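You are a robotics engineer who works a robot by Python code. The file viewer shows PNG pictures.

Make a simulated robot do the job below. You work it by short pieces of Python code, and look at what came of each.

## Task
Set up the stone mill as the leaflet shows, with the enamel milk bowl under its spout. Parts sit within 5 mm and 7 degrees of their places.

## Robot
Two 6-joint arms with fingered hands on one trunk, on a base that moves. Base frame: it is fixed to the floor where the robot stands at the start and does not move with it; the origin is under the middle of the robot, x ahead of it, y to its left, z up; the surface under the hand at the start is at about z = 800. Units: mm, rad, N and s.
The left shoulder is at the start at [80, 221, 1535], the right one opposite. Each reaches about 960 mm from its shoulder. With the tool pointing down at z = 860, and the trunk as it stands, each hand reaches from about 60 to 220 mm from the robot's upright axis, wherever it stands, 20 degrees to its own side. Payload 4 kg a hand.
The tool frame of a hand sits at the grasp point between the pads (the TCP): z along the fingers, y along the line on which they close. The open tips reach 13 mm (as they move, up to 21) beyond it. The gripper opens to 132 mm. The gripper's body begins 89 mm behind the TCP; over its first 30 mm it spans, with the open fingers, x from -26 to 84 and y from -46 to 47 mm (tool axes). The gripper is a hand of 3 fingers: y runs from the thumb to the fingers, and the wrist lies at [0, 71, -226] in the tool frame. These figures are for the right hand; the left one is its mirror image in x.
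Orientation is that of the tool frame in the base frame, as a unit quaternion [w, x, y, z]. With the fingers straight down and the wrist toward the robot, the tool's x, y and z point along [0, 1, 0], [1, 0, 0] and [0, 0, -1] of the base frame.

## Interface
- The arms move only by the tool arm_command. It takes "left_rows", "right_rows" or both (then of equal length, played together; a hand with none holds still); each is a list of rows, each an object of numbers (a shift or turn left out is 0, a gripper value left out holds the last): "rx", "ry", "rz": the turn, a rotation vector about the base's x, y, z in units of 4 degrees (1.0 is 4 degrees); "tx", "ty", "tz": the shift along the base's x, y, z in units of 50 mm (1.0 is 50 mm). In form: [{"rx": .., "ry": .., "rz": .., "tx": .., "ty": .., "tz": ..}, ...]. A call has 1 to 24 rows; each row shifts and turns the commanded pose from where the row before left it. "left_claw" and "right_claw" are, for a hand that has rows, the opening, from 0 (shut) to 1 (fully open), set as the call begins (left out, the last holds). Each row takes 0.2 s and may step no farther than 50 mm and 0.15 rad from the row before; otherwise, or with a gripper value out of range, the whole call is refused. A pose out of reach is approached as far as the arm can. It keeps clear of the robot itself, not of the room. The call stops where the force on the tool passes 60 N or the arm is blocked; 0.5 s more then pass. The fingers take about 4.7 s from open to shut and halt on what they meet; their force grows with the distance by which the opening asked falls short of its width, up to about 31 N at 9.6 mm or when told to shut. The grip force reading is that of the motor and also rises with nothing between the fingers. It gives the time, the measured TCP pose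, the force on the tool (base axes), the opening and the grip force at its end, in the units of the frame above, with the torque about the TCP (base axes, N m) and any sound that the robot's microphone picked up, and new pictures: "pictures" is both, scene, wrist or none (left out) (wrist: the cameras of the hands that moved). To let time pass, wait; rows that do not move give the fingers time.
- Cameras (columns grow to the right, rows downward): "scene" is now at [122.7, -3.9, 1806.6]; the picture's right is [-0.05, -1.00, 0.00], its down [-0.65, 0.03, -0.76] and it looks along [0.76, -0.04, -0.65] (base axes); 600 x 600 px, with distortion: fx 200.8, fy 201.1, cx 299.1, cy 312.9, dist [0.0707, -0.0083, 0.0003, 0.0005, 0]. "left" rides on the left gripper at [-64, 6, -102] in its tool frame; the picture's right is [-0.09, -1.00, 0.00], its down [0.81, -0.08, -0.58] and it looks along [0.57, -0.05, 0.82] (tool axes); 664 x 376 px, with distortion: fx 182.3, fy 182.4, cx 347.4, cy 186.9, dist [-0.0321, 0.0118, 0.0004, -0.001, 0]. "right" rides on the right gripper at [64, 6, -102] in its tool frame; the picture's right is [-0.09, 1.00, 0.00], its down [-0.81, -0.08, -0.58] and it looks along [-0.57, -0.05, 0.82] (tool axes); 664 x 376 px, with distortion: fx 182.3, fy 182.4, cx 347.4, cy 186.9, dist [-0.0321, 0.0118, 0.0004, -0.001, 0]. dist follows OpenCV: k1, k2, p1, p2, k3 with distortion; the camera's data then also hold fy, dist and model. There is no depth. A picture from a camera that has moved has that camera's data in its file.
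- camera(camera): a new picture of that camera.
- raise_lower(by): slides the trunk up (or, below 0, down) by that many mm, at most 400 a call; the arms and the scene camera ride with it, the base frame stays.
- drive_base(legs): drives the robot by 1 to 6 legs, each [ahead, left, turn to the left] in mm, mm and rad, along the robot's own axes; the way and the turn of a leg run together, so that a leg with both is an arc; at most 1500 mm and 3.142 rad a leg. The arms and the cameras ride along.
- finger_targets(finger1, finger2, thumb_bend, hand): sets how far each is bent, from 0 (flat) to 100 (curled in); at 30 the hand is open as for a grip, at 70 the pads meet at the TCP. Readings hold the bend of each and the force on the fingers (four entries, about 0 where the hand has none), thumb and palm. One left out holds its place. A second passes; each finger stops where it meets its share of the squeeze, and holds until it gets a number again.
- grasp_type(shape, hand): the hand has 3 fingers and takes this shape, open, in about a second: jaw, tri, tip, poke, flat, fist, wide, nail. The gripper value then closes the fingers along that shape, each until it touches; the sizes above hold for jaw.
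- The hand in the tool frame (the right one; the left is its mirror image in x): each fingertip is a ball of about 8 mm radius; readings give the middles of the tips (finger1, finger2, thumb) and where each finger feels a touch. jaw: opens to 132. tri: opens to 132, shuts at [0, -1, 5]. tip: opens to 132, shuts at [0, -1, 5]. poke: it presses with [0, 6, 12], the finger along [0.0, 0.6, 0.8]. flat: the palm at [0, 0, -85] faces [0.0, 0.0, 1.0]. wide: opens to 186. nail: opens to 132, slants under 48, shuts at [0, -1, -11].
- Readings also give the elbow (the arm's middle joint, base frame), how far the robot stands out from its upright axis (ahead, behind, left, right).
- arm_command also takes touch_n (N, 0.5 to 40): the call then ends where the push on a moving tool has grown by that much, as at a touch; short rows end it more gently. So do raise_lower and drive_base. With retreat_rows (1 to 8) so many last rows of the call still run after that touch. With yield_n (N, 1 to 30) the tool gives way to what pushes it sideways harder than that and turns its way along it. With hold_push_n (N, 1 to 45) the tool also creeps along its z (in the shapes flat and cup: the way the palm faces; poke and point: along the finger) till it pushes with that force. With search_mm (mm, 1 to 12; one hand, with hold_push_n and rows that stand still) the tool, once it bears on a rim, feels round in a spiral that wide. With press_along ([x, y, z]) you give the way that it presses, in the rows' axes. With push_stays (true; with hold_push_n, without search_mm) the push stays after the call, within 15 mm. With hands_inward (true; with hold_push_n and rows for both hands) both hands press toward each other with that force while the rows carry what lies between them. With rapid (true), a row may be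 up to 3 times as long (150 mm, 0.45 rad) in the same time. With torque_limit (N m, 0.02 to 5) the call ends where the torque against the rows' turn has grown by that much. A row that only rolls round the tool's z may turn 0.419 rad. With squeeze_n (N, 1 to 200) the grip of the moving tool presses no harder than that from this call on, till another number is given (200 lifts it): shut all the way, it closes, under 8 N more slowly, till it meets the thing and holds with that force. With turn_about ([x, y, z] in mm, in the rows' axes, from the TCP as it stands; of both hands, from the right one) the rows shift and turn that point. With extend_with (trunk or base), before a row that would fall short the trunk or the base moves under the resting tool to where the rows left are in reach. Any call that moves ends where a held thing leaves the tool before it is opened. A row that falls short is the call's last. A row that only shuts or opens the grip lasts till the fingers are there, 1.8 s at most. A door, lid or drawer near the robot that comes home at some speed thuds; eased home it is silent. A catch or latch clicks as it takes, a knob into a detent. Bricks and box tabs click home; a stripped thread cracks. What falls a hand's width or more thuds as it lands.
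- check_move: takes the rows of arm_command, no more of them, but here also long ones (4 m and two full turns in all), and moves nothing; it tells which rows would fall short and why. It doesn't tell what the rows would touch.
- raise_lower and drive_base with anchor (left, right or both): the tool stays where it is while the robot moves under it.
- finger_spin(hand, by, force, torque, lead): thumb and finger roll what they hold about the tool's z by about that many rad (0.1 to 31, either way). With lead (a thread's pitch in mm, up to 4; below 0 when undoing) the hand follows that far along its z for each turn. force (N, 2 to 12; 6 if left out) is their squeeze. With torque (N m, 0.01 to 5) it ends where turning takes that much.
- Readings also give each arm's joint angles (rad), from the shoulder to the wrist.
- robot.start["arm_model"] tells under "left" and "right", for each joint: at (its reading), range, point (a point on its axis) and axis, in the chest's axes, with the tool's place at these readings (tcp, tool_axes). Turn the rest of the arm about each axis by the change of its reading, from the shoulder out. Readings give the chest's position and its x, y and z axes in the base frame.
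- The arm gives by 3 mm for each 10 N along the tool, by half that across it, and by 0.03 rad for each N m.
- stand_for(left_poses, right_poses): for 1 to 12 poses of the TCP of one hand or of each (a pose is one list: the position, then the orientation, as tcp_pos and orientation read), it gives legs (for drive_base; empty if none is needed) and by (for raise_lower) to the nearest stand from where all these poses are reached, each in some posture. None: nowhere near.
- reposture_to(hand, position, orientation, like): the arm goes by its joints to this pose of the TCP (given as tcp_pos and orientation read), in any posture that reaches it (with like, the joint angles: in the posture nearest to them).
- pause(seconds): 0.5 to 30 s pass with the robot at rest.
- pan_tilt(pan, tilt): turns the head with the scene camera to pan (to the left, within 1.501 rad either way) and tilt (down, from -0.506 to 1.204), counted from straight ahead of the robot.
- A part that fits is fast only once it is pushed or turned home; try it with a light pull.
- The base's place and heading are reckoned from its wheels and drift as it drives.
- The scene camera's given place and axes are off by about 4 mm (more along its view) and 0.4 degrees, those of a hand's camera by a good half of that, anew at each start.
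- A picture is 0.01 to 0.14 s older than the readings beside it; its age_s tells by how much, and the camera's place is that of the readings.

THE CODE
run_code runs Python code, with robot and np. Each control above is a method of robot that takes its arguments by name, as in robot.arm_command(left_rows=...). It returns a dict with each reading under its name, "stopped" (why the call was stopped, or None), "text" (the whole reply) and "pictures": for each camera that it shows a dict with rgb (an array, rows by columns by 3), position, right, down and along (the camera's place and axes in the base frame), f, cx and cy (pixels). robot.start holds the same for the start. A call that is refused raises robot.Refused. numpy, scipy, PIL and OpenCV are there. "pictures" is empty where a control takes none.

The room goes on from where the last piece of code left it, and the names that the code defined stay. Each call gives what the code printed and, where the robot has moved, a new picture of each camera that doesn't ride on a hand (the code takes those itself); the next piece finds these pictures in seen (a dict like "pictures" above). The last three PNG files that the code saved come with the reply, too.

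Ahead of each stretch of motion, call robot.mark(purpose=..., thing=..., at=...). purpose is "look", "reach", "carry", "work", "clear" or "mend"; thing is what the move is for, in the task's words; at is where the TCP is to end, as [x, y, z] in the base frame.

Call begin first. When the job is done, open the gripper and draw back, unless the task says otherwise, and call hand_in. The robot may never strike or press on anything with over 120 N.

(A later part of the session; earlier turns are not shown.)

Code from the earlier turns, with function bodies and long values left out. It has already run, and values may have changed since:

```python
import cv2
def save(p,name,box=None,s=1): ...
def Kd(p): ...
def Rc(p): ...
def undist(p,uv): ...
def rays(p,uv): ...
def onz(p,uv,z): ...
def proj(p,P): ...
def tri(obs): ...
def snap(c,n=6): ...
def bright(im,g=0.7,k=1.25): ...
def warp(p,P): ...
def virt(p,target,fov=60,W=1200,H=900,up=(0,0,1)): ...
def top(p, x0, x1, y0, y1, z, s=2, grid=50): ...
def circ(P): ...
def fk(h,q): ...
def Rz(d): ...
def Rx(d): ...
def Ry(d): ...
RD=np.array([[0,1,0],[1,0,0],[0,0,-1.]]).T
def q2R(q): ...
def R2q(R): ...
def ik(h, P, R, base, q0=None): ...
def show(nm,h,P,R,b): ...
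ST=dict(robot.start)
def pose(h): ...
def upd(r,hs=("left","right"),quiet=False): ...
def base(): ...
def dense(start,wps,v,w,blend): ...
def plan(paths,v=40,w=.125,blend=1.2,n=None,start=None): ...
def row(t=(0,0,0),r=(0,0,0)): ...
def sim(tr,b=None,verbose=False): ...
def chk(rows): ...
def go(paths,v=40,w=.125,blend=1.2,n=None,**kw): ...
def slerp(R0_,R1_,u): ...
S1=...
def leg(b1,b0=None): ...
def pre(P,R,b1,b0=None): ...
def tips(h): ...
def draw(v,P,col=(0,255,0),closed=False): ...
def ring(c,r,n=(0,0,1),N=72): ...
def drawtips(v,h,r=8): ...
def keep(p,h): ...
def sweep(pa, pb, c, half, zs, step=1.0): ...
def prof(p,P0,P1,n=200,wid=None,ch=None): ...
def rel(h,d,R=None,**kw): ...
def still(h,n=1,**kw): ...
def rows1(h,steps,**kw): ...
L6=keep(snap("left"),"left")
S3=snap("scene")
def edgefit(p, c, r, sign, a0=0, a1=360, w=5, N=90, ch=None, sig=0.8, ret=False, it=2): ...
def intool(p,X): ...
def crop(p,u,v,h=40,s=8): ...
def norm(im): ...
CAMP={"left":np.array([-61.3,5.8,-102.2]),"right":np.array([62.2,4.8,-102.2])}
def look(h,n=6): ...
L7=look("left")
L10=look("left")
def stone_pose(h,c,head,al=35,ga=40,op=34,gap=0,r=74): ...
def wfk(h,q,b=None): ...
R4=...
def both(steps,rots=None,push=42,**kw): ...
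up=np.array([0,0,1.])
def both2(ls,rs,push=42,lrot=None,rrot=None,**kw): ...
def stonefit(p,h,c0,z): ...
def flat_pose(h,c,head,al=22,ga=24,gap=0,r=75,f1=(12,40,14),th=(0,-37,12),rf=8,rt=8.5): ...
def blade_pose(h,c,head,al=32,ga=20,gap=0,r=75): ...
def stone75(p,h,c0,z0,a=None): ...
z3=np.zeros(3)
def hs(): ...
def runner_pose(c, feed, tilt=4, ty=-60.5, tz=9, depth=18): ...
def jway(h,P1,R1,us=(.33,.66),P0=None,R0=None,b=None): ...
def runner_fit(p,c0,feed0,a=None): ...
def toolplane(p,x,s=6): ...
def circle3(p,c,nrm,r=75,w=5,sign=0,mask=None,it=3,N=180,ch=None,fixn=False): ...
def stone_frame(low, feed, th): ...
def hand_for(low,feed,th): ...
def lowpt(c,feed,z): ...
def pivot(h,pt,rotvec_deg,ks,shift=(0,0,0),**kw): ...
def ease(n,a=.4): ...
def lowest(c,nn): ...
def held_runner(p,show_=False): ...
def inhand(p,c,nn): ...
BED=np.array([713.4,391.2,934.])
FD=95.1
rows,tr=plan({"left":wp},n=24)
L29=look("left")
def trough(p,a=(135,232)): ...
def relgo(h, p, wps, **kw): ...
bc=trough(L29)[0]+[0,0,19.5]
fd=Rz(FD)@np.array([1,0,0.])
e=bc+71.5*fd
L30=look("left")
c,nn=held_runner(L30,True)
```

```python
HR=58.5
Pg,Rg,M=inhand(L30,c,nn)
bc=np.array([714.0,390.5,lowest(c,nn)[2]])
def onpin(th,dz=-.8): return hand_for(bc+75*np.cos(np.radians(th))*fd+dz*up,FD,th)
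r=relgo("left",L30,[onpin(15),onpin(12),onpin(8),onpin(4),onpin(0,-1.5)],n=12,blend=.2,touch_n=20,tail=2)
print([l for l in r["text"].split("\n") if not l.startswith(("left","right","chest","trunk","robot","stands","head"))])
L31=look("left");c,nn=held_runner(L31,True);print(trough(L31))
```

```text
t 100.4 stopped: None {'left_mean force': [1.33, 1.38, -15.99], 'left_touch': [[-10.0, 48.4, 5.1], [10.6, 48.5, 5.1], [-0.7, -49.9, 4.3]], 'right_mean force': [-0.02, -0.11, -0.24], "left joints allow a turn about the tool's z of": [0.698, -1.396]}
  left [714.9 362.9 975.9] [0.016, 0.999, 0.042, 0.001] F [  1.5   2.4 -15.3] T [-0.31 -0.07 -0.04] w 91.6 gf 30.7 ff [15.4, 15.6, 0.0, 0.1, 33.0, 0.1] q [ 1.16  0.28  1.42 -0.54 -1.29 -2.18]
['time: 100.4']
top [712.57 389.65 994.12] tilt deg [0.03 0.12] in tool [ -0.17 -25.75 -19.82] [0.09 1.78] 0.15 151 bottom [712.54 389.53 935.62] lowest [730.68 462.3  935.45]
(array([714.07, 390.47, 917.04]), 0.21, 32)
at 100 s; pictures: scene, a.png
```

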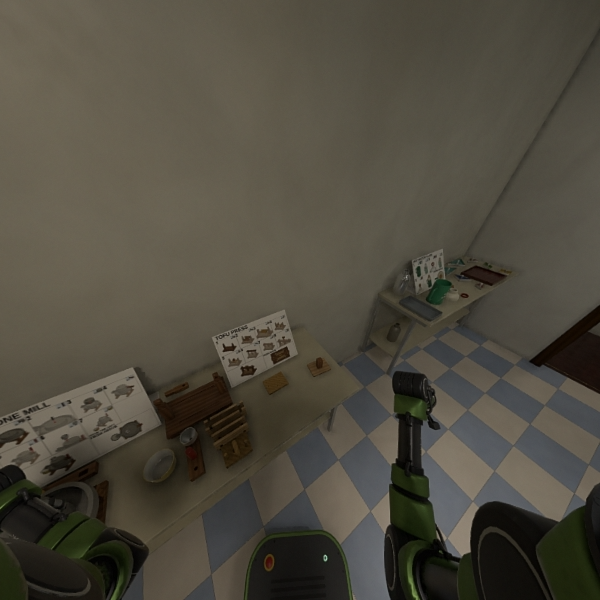

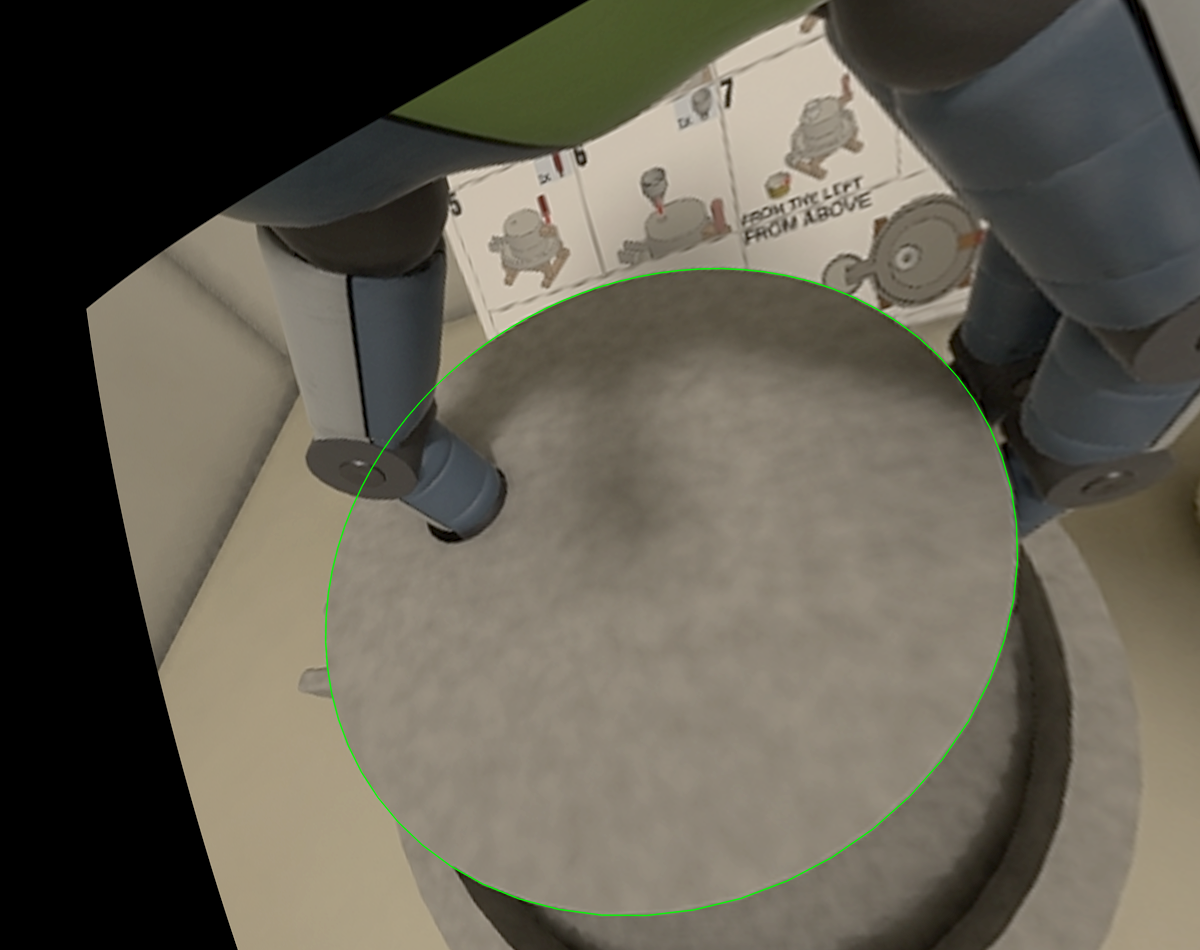

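```python
r=rows1("left",[-2*up,-2*up,-1.2*up])
robot.mark(purpose="clear",thing="runner stone of the stone mill",at=[715,363,1035])
r=rows1("left",[z3,z3,z3,z3,z3,3*up,8*up,14*up,18*up,14*up,7*up],left_claw=102/132)
L32=look("left")
cR,nR,s,n=circle3(L32,[713,390,993],up,75,w=5);print(cR,np.degrees(nR[:2]),s,n)
hx=edgefit(L32,cR+36*fd,11.5,1,w=3.5);print(hx,np.degrees(np.arctan2(hx[0][1]-cR[1],hx[0][0]-cR[0])))
print(trough(L32,(140,275)))
save(bright(L32["rgb"]),"a.png",None,2.2)
```

```text
t 101.3 stopped: None {'left_touch': [[-11.1, 48.8, 4.8], [10.4, 48.7, 4.5], [0.2, -50.0, 3.7]], "left joints allow a turn about the tool's z of": [0.698, -1.396]}
  left [715.  363.1 975.4] [0.015, 0.999, 0.042, 0.002] F [-0.3  2.7 -4.7] T [-0.34 -0.04 -0.02] w 90.8 gf 31.0 ff [15.6, 15.3, 0.0, 0.0, 32.6, 0.1] q [ 1.16  0.28  1.41 -0.54 -1.28 -2.17]
t 106.7 stopped: None {"left joints allow a turn about the tool's z of": [0.698, -1.047]}
  left [ 715.   361.9 1032. ] [0.015, 0.999, 0.045, -0.003] F [-0.1  0.5  0.3] T [-0.04  0.01  0.  ] w 102.0 gf 0.2 ff [0.0, 0.1, 0.0, 0.0, 0.0, 0.0] q [ 1.15  0.29  1.55 -0.53 -1.43 -2.25]
[712.67 389.93 993.96] [0.19 0.16] 0.19 135
(array([709.87, 425.88,  11.53]), 0.08, 68) 94.4600140609858
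(array([712.77, 391.19, 913.96]), 0.11, 79)
at 107 s; pictures: scene, a.png
```

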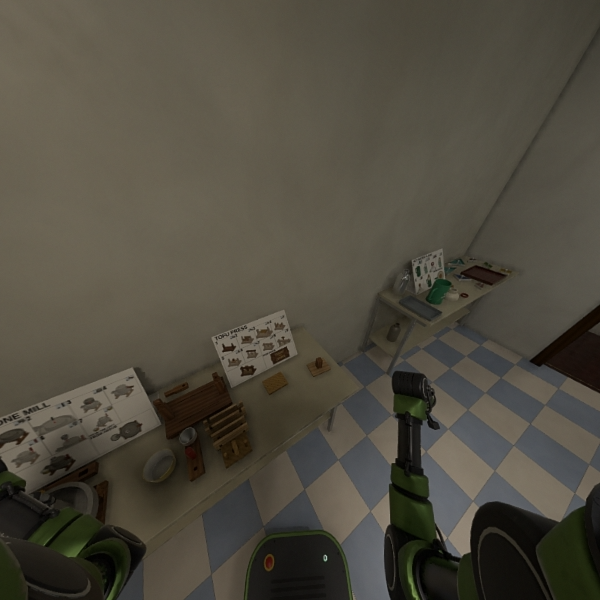

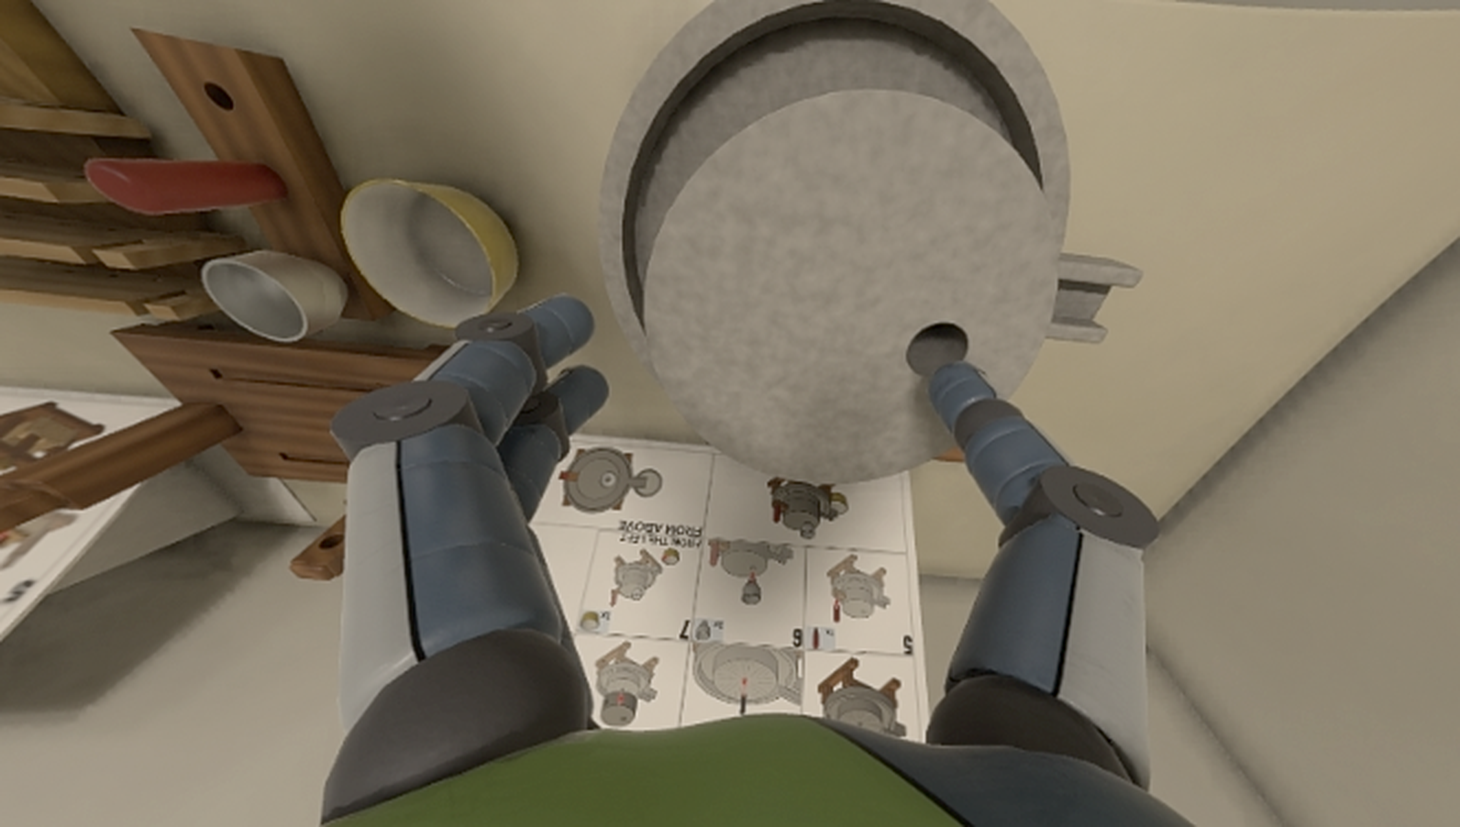

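```python
# socket, from the earlier close picture of the right hand
p=dict(R4);P,R=p["tcp"];p["position"]=P+R@CAMP["right"];cS=stone75(p,"right",[735,-445],860,(205,345))[0];print(cS)
s=8;A,Z=np.meshgrid(np.arange(-25,25,1/s),np.arange(5,-65,-1/s));an=np.radians(226.3)+A/75
im=norm(bright(warp(p,np.stack([cS[0]+75*np.cos(an),cS[1]+75*np.sin(an),cS[2]+Z],-1)))).copy()
for k in range(-20,25,5): cv2.line(im,((k+25)*s,0),((k+25)*s,12),(255,0,0),1);cv2.putText(im,str(k),((k+25)*s-8,24),0,.35,(255,0,0),1)
for k in range(0,-65,-5): cv2.line(im,(0,(5-k)*s),(12,(5-k)*s),(255,0,0),1);cv2.putText(im,str(k),(14,(5-k)*s+4),0,.35,(255,0,0),1)
save(im,"a.png",None,1.6)
save(np.vstack([top(S1,420,720,-300,400,800,2,50),top(S3,420,720,-300,400,800,2,50)]),"b.png");print(S1["position"],S3["position"])
save(virt(L6,[1095,55,815],20,1100,700),"c.png")
Rarm=Rz(185)@RD
for b in ([270,20,10,1260],[270,30,20,1280],[265,20,25,1300],[270,10,20,1300],[285,10,20,1320]):
    print(b);show("arm","right",[1098,32,816],Rarm,b);show("up","right",[1090,25,900],Rarm,b);show("pre","right",[728,225,976],Rarm,b);show("in","right",[722,279,976],Rarm,b)
```

```text
[ 734.82 -444.92  859.46]
[ 121.3   -4.  1806.7] [ 301.5 -243.7 1806.8]
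[270, 20, 10, 1260]
arm       right  err   0.0 marg 0.15 [-0.14  0.95  0.64 -0.18 -0.92 -2.85] elbow [ 702.  -81. 1075.] wrist [1028.   26. 1047.]
up        right  err   0.0 marg 0.09 [-0.14  0.93  0.94 -0.15 -1.19 -2.91] elbow [ 698.  -85. 1066.] wrist [1020.   19. 1131.]
pre       right  err   0.0 marg 0.09 [-0.81  0.57  1.88 -0.56 -1.91 -2.58] elbow [521.  13. 967.] wrist [ 658.  219. 1207.]
in        right  err   0.0 marg 0.14 [-0.88  0.66  1.71 -0.58 -1.87 -2.5 ] elbow [520.  42. 988.] wrist [ 652.  273. 1207.]
[270, 30, 20, 1280]
arm       right  err   0.0 marg 0.08 [ 0.07  0.75  0.96 -0.15 -1.03 -2.92] elbow [ 697.  -70. 1034.] wrist [1028.   26. 1047.]
up        right  err   0.0 marg 0.04 [ 0.07  0.77  1.19 -0.13 -1.27 -2.96] elbow [ 701.  -71. 1037.] wrist [1020.   19. 1131.]
pre       right  err   0.0 marg 0.06 [-0.66  0.45  2.03 -0.58 -1.95 -2.59] elbow [530.  17. 959.] wrist [ 658.  219. 1207.]
in        right  err   0.0 marg 0.09 [-0.73  0.53  1.88 -0.6  -1.91 -2.51] elbow [530.  47. 977.] wrist [ 652.  273. 1207.]
[265, 20, 25, 1300]
arm       right  err   0.0 marg 0.09 [ 0.16  0.71  0.98 -0.15 -1.01 -2.92] elbow [ 697.  -69. 1042.] wrist [1028.   26. 1047.]
up        right  err   0.0 marg 0.04 [ 0.16  0.72  1.22 -0.13 -1.25 -2.96] elbow [ 699.  -71. 1043.] wrist [1020.   19. 1131.]
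pre       right  err   0.0 marg 0.09 [-0.58  0.39  2.05 -0.58 -1.92 -2.56] elbow [528.   7. 969.] wrist [ 658.  219. 1207.]
in        right  err   0.0 marg 0.12 [-0.65  0.48  1.9  -0.61 -1.89 -2.48] elbow [530.  39. 986.] wrist [ 652.  273. 1207.]
[270, 10, 20, 1300]
arm       right  err   0.0 marg 0.14 [ 0.04  0.78  0.86 -0.18 -0.96 -2.87] elbow [ 700.  -80. 1061.] wrist [1028.   26. 1047.]
up        right  err   0.0 marg 0.08 [ 0.04  0.77  1.12 -0.15 -1.21 -2.92] elbow [ 699.  -82. 1058.] wrist [1020.   19. 1131.]
pre       right  err   0.0 marg 0.12 [-0.68  0.44  1.96 -0.58 -1.89 -2.53] elbow [525.  -2. 978.] wrist [ 658.  219. 1207.]
in        right  err   0.0 marg 0.15 [-0.75  0.53  1.8  -0.6  -1.86 -2.45] elbow [527.  30. 997.] wrist [ 652.  273. 1207.]
[285, 10, 20, 1320]
arm       right  err   0.0 marg 0.15 [ 0.03  0.72  0.9  -0.18 -0.95 -2.86] elbow [ 701.  -82. 1065.] wrist [1028.   26. 1047.]
up        right  err   0.0 marg 0.09 [ 0.04  0.71  1.17 -0.16 -1.2  -2.91] elbow [ 699.  -85. 1061.] wrist [1020.   19. 1131.]
pre       right  err   0.0 marg 0.14 [-0.71  0.39  1.97 -0.59 -1.87 -2.49] elbow [527. -14. 989.] wrist [ 658.  219. 1207.]
in        right  err   0.0 marg 0.17 [-0.77  0.49  1.81 -0.61 -1.84 -2.41] elbow [ 530.   20. 1008.] wrist [ 652.  273. 1207.]
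at 107 s; pictures: a.png, b.png, c.png
```

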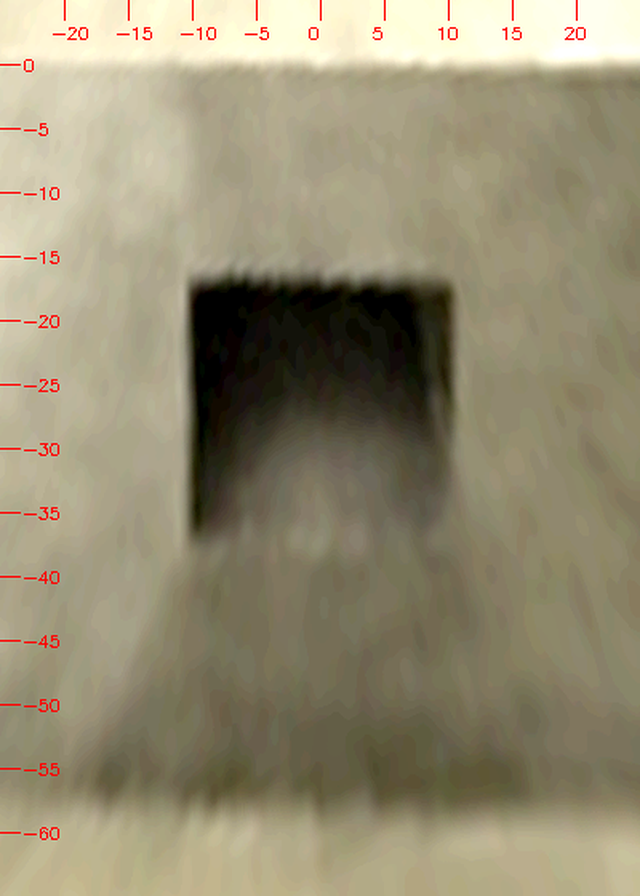

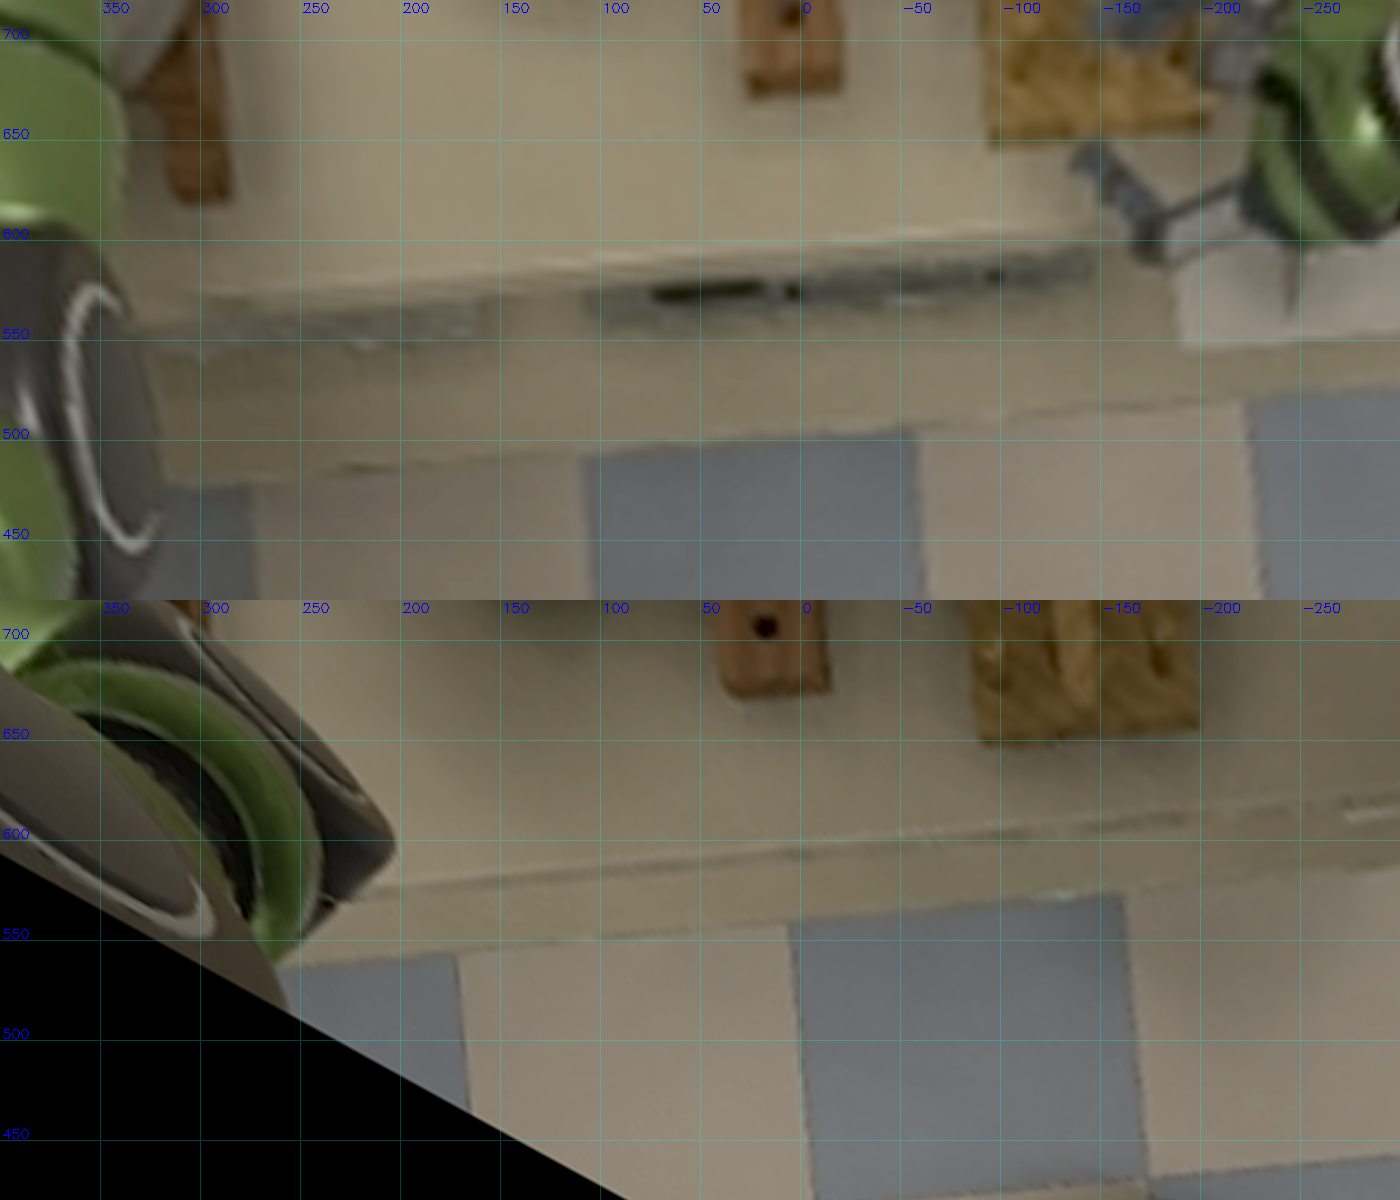

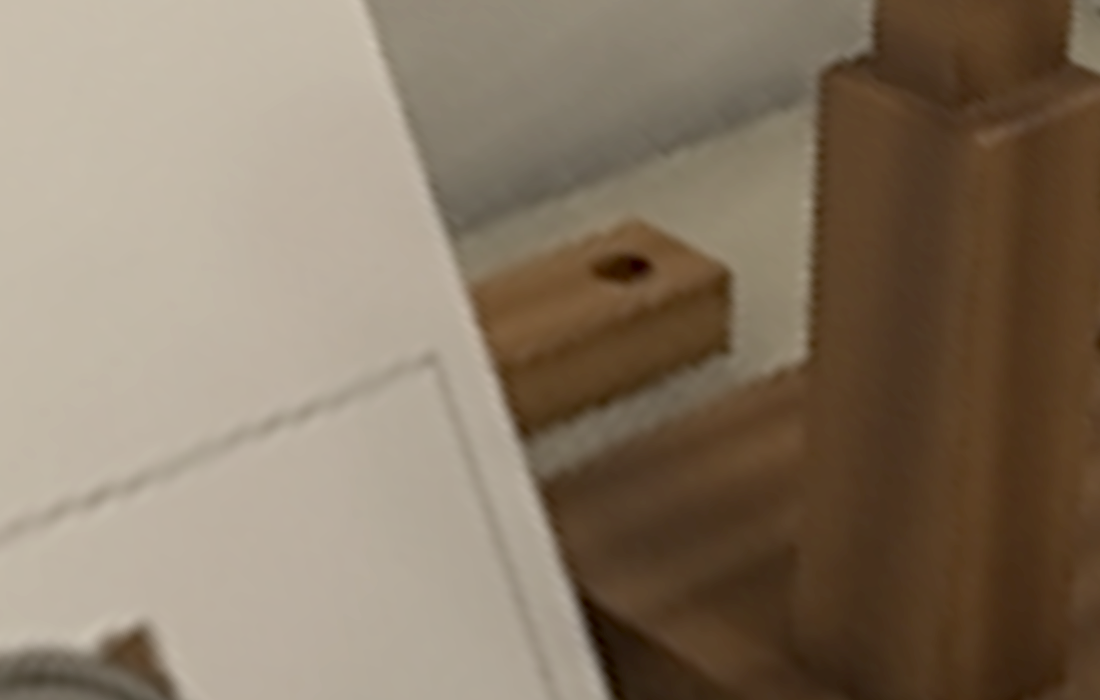

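```python
save(np.vstack([top(S3,900,1400,-2300,-900,0,.9,100),top(S1,900,1400,-2300,-900,0,.9,100)]),"a.png")
Rarm=Rz(5)@Ry(-4)@Rz(180)@RD
res=[]
for bx in (300,330):
  for by in (-20,20,60):
    for hd in (10,20):
      for cz in (1340,1380,1420):
        b=[bx,by,hd,cz];q0=[0,.7,0,.9,-.2,-1,-2.8]
        o=[ik("right",P,R,b,q0) for P,R in (([1098,32,816],Rarm),([1085,10,900],Rarm),([728,225,972],Rz(185)@RD),([722,279,972],Rz(185)@RD))]
        if max(x[1] for x in o)<.5: res.append((round(min(min(x[2] for x in o),o[0][0][3]-.5),2),b,[round(x[2],2) for x in o],round(o[0][0][3],2)))
for x in sorted(res,reverse=True)[:10]: print(x)
```

```text
(0.2, [330, -20, 20, 1420], [0.35, 0.2, 0.32, 0.34], np.float64(0.82))
(np.float64(0.18), [330, -20, 10, 1380], [0.37, 0.21, 0.29, 0.33], np.float64(0.68))
(0.18, [330, -20, 10, 1340], [0.3, 0.18, 0.21, 0.25], np.float64(0.86))
(0.17, [330, -20, 20, 1380], [0.29, 0.17, 0.23, 0.26], np.float64(0.99))
(0.16, [300, -20, 20, 1380], [0.3, 0.16, 0.27, 0.3], np.float64(0.79))
(0.15, [330, -20, 20, 1340], [0.25, 0.15, 0.15, 0.18], np.float64(1.12))
(0.14, [300, -20, 20, 1340], [0.25, 0.14, 0.19, 0.22], np.float64(0.95))
(0.13, [330, 20, 10, 1380], [0.26, 0.13, 0.27, 0.29], np.float64(0.81))
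(0.11, [330, 20, 20, 1420], [0.24, 0.11, 0.31, 0.32], np.float64(0.92))
(0.11, [330, 20, 10, 1340], [0.21, 0.11, 0.18, 0.21], np.float64(0.97))
at 107 s; pictures: a.png
```

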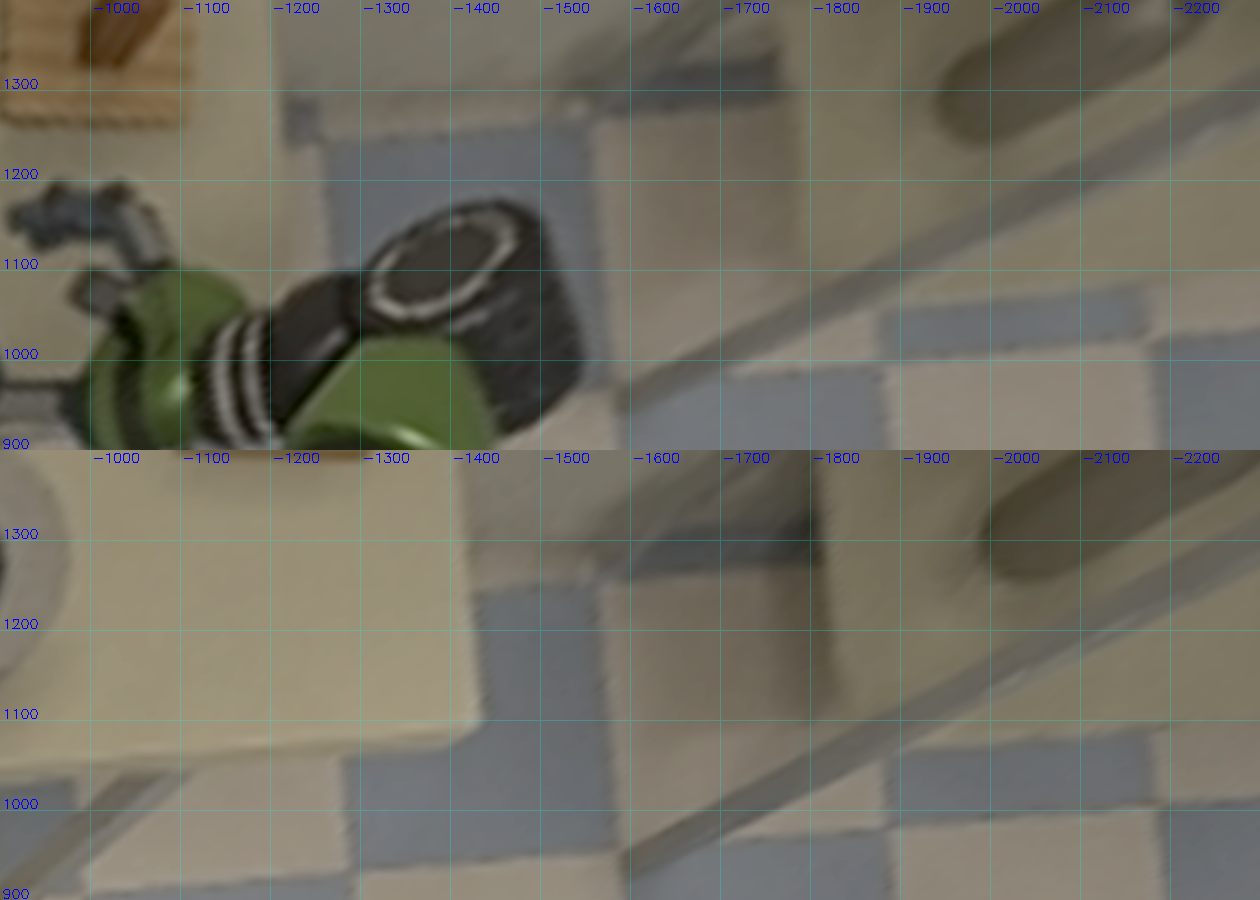

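```python
D=[325,-20,20,1400]
Pr1,Rr1=pre([890,-25,1170],Rz(5)@Ry(-8)@Rz(170)@RD,D)
Pl1,Rl1=pre([520,500,1180],Rz(-55)@RD,D)
print(Pr1,Pl1)
paths={"left":[(pose("left")[0]+[-5,-20,45],None),(Pl1,Rl1)],"right":[(Pr1,Rr1)]}
rows,tr=plan(paths,v=42);sim(tr);t=robot.check_move(**rows)["text"];print(t);print(leg(D))
```

```text
[ 592.37 -592.09 1170.  ] [ 695.19   41.91 1180.  ]
sim left rows 11 worst err 21.5 min margin 0.0 [ 0.44  0.03  2.34 -0.79 -2.01 -2.24]
sim right rows 11 worst err 0.0 min margin 0.31 [-0.17  0.11  2.2  -0.42 -1.57 -2.69]
left hand would fall short: row 10, 11 (row 10: joint 5 at its end (1 is at the shoulder); short by 23.0 mm and 0.017 rad; no clear posture reaches the last pose from here; it does with the base -71.0 mm ahead and -71.0 to the left; it does with the tool turned by [0.262, -0.035, 0.0] rad about the base axes; with extend_with the robot looks for a place from which the rows are in reach)
left fingertips at the last pose, as now bent (base frame): [[673.0, -15.0, 1175.0], [697.0, -18.0, 1174.0], [705.0, 100.0, 1176.0]]
right fingertips at the last pose, as now bent (base frame): [[572.0, -589.0, 1152.0], [590.0, -573.0, 1153.0], [581.0, -582.0, 1170.0]]
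[129.3814595596675, 182.7960860001724, 0.7746919617876811]
at 107 s; pictures: scene
```

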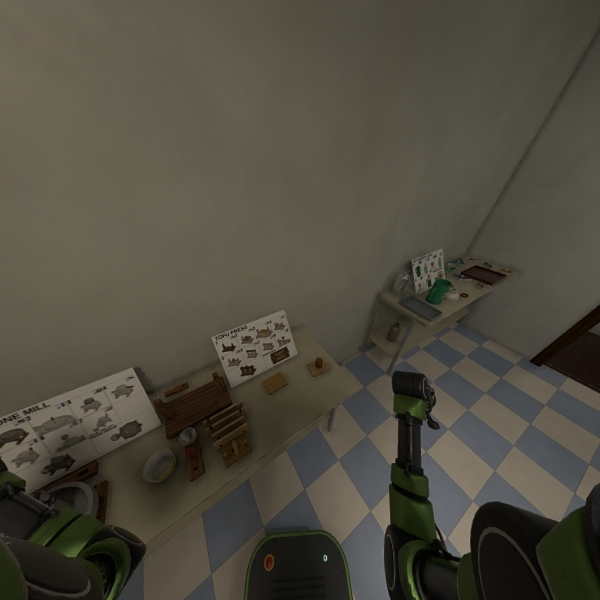

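```python
Pl1,Rl1=pre([540,560,1150],Rz(-62)@RD,D)
paths={"left":[(pose("left")[0]+[-3,-25,35],None),(Pl1,Rl1)],"right":[(Pr1,Rr1)]}
rows,tr=plan(paths,v=42);sim(tr);t=robot.check_move(**rows)["text"];print(t)
if "short" not in t:
    robot.mark(purpose="reach",thing="crank arm of the stone mill",at=[1098,32,816])
    upd(robot.arm_command(**rows),quiet=True)
    upd(robot.grasp_type(shape="jaw",hand="right"),quiet=True)
    r=upd(robot.drive_base(legs=[leg(D)]));print(base())
    if r["stopped"] is None:
        upd(robot.raise_lower(by=-150));print(base())
    R10=look("right");S6=snap("scene");L33=look("left")
    save(bright(R10["rgb"]),"a.png",None,2.2);save(bright(L33["rgb"]),"b.png",None,2.2);save(top(S6,560,1220,-300,700,820,1.6,50),"c.png")
```

```text
sim left rows 10 worst err 0.0 min margin 0.11 [ 0.51  0.14  2.14 -0.69 -1.9  -2.3 ]
sim right rows 10 worst err 0.0 min margin 0.31 [-0.17  0.11  2.2  -0.42 -1.57 -2.69]
every row is in reach
left fingertips at the last pose, as now bent (base frame): [[722.0, 17.0, 1145.0], [746.0, 11.0, 1144.0], [768.0, 128.0, 1146.0]]
right fingertips at the last pose, as now bent (base frame): [[572.0, -589.0, 1152.0], [590.0, -573.0, 1153.0], [581.0, -582.0, 1170.0]]
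t 113.8 stopped: None {}
  left [ 561.5  549.8 1150.3] [-0.002, 0.974, 0.225, 0.002] F [0.2 0.7 0.3] T [ 0.01  0.01 -0.01] w 102.0 gf 0.0 ff [0.1, 0.0, 0.0, 0.0, 0.0, 0.1] q [ 0.5   0.13  2.15 -0.69 -1.89 -2.29]
  right [ 894.9  -46.3 1170.8] [0.056, -0.661, 0.747, -0.045] F [ 0.1  0.4 -0.1] T [-0.02 -0.02  0.  ] w 131.8 gf 0.0 ff [0.1, 0.1, 0.0, 0.1, 0.0, 0.0] q [-0.16  0.1   2.2  -0.41 -1.55 -2.69]
[329.4, -21.3, np.float64(18.197599293089706), 1552.0]
t 116.1 stopped: None {}
  left [ 562.3  550.7 1001.5] [-0.003, 0.974, 0.225, 0.002] F [ 0.   0.2 -0.5] T [0.02 0.02 0.01] w 102.0 gf 0.1 ff [0.1, 0.0, 0.0, 0.0, 0.0, 0.0] q [ 0.5   0.13  2.15 -0.69 -1.89 -2.29]
  right [ 895.   -48.5 1021.1] [0.056, -0.661, 0.747, -0.045] F [-0.3  0.4  0. ] T [-0.01 -0.04  0.  ] w 131.8 gf 0.1 ff [0.0, 0.0, 0.0, 0.1, 0.1, 0.0] q [-0.16  0.1   2.2  -0.41 -1.56 -2.7 ]
[329.4, -21.4, np.float64(18.19215619437892), 1401.2]
at 116 s; pictures: scene, a.png, b.png, c.png
```

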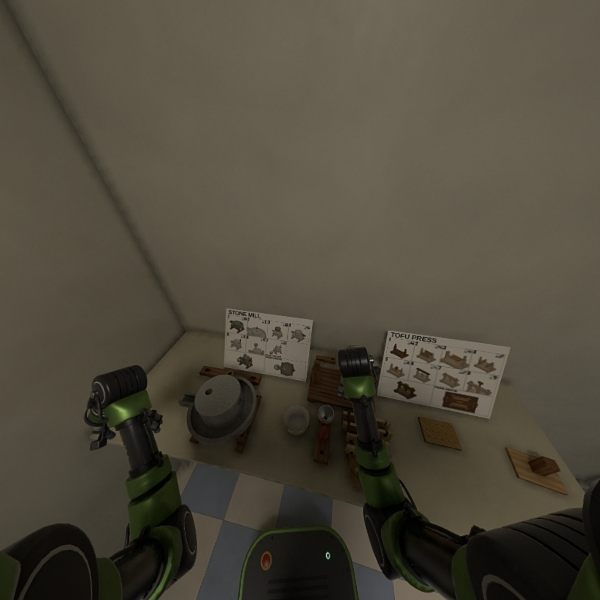

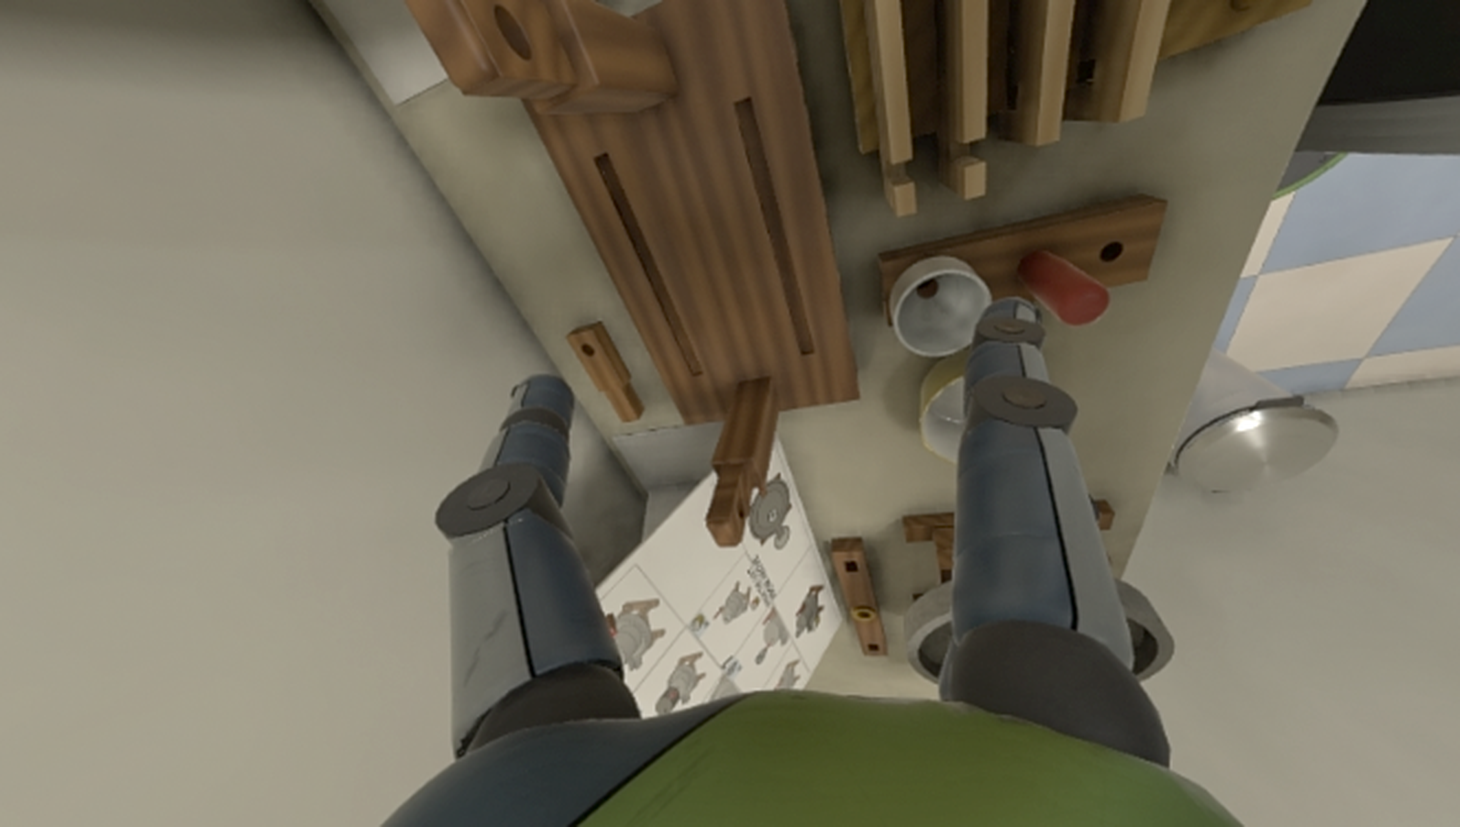

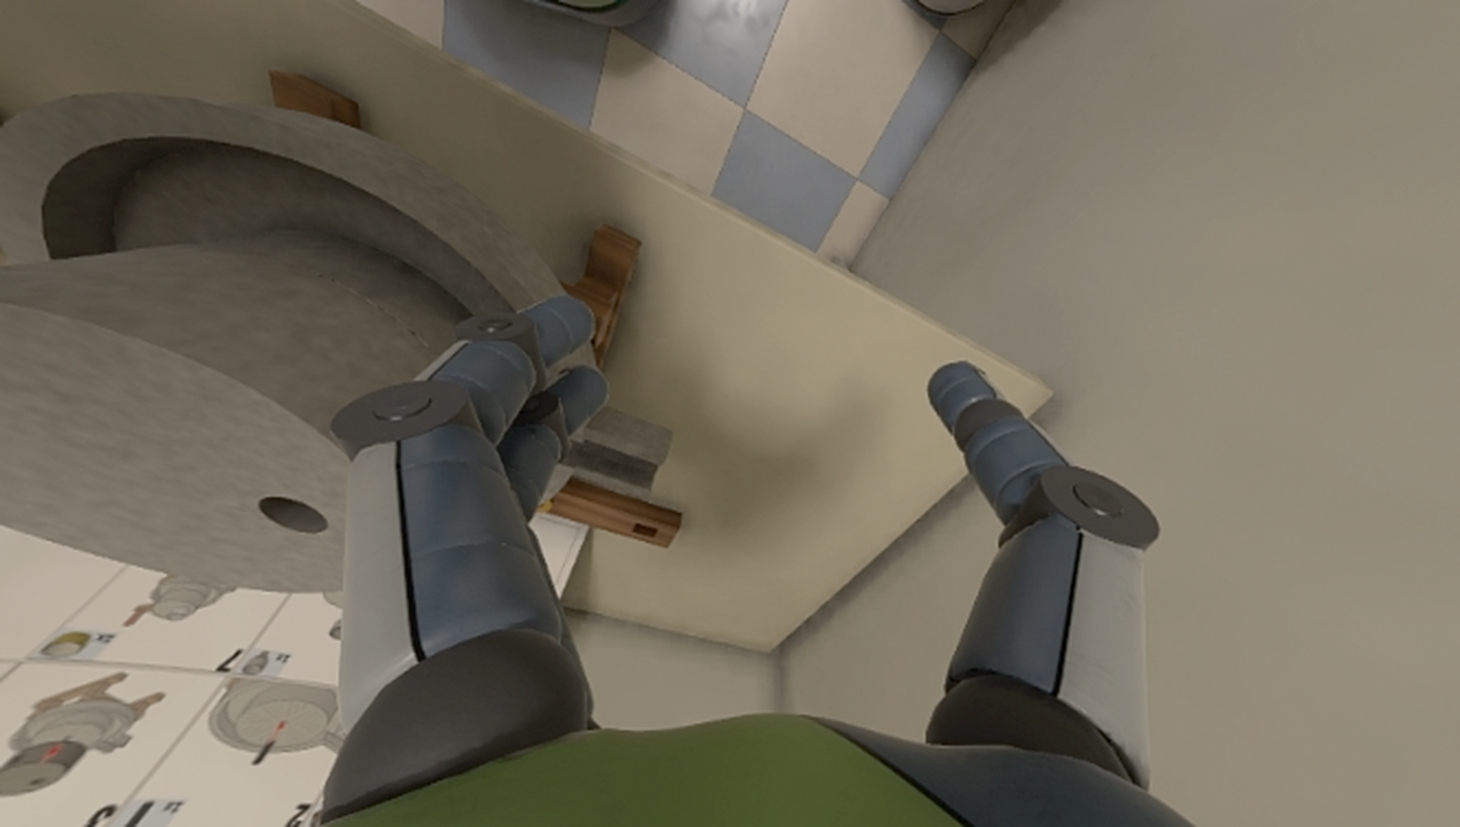

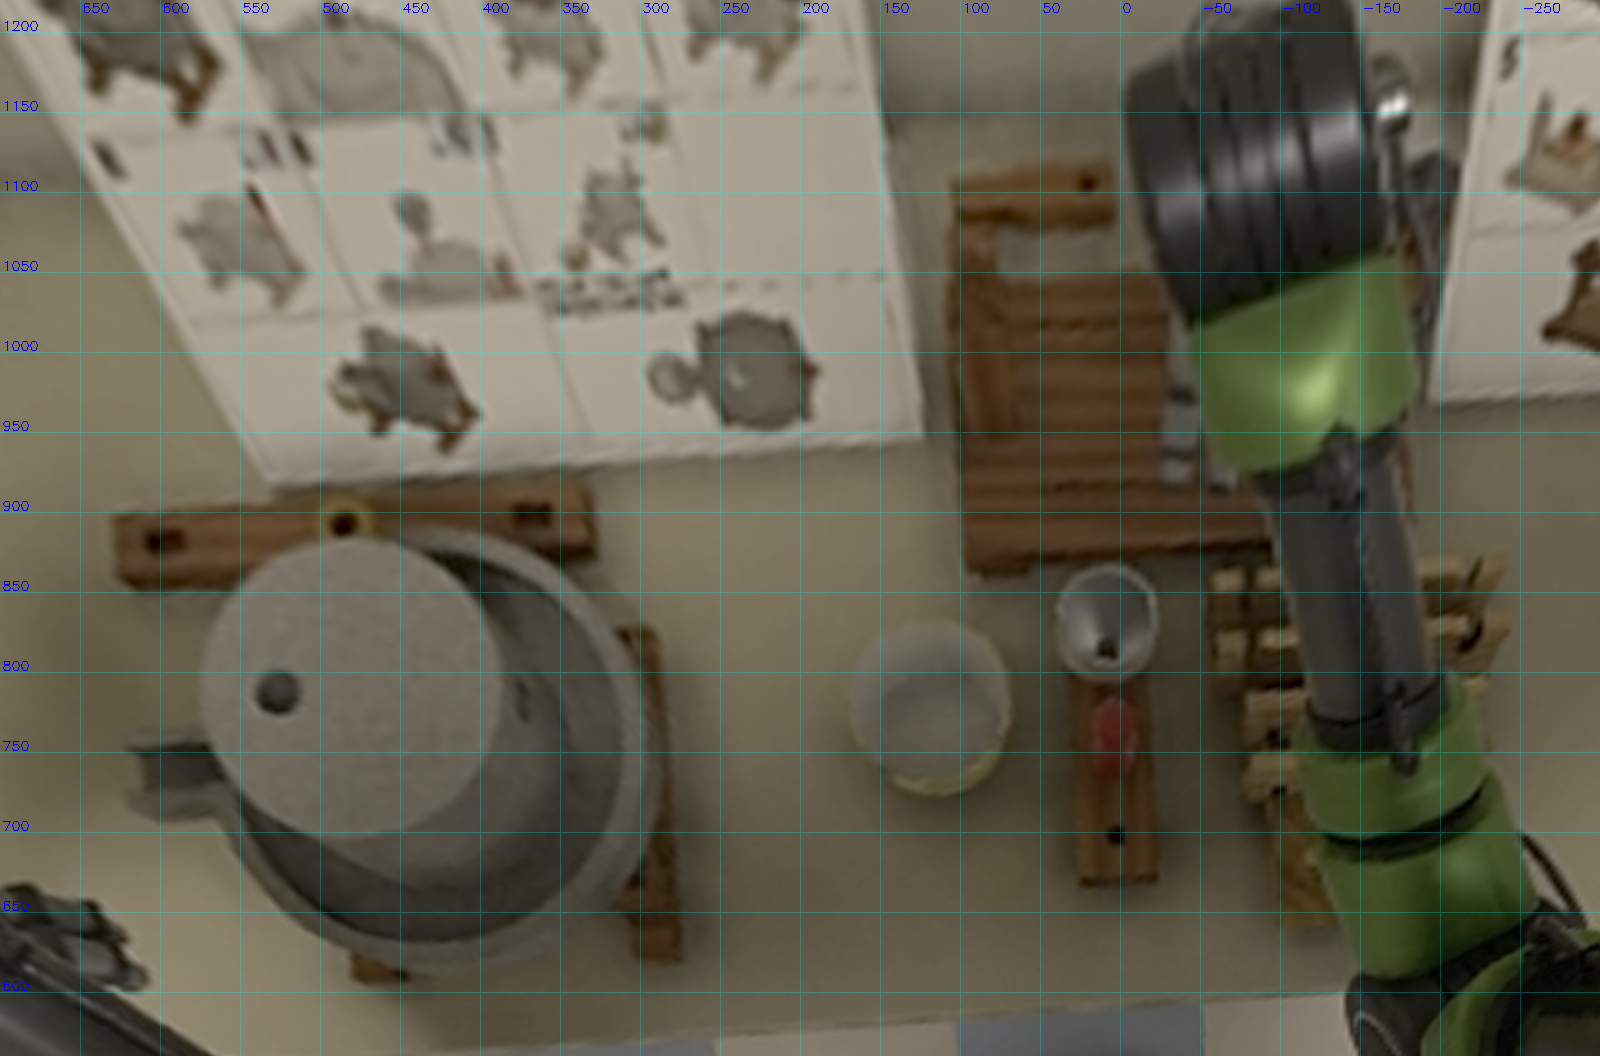

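```python
save(top(R10,1020,1200,-40,150,820,6,10),"a.png")
print("wall line",onz(R10,np.array([[398,122],[470,240],[545,355],[612,436]])/2.2,800))
print("right post",onz(R10,np.array([[665,104]])/2.2,833),"left post",onz(R10,np.array([[740,382],[770,378]])/2.2,833))
print("rack hole",onz(R10,np.array([1112,252])/2.2-.27,824),"hopper",circle3(R10,[812,8,875],up,29.5,w=4,fixn=True))
rows,tr=plan({"right":[([1040,0,965],Rz(5)@Ry(-7)@Rz(176)@RD),([1092,28,862],Rarm)]},v=38);sim(tr,verbose=True);chk(rows)
```

```text
wall line [[1182.13 -175.39  800.  ]
 [1181.69  -90.2   800.  ]
 [1174.73   24.88  800.  ]
 [1150.37  135.6   800.  ]]
right post [ 965.28 -136.95  833.  ] left post [[969.62  62.73 833.  ]
 [942.37  62.07 833.  ]]
rack hole [698.27  -0.4  824.  ] hopper (array([810.32,  14.43, 857.55]), array([0., 0., 1.]), 0.33, 118)
[ 895.  -48. 1021.] [-0.16  0.11  2.21 -0.42 -1.57 -2.7 ] el [ 549. -169. 1033.] wr [ 793.  -41. 1239.] 0.0
[ 907.  -45. 1016.] [-0.15  0.13  2.16 -0.41 -1.55 -2.7 ] el [ 556. -166. 1035.] wr [ 805.  -38. 1235.] 0.0
[ 931.  -37. 1007.] [-0.14  0.17  2.08 -0.38 -1.5  -2.71] el [ 571. -160. 1039.] wr [ 830.  -32. 1226.] 0.0
[961. -27. 996.] [-0.12  0.23  1.96 -0.35 -1.43 -2.73] el [ 590. -152. 1046.] wr [ 861.  -24. 1215.] 0.0
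[991. -17. 984.] [-0.11  0.29  1.84 -0.33 -1.37 -2.74] el [ 609. -145. 1054.] wr [ 891.  -17. 1204.] 0.0
[1019.   -7.  970.] [-0.1   0.35  1.71 -0.31 -1.3  -2.75] el [ 628. -138. 1063.] wr [ 921.   -9. 1191.] 0.0
[1042.    2.  951.] [-0.09  0.4   1.58 -0.29 -1.22 -2.76] el [ 644. -133. 1071.] wr [ 946.   -2. 1172.] 0.0
[1060.   11.  926.] [-0.09  0.44  1.44 -0.28 -1.13 -2.76] el [ 657. -128. 1079.] wr [ 966.    5. 1148.] 0.0
[1074.   19.  897.] [-0.09  0.48  1.29 -0.28 -1.04 -2.75] el [ 670. -123. 1088.] wr [ 984.   12. 1120.] 0.0
[1086.   25.  874.] [-0.09  0.53  1.15 -0.28 -0.95 -2.74] el [ 682. -118. 1098.] wr [ 999.   18. 1098.] 0.0
[1092.   28.  862.] [-0.09  0.56  1.07 -0.28 -0.91 -2.74] el [ 690. -115. 1104.] wr [1006.   20. 1087.] 0.0
sim right rows 10 worst err 0.0 min margin 0.24 [-0.09  0.56  1.07 -0.28 -0.91 -2.74]
every row is in reach
right fingertips at the last pose, as now bent (base frame): [[1020.0, 11.0, 848.0], [1017.0, 35.0, 851.0], [1166.0, 36.0, 862.0]]
at 116 s; pictures: scene, a.png
```

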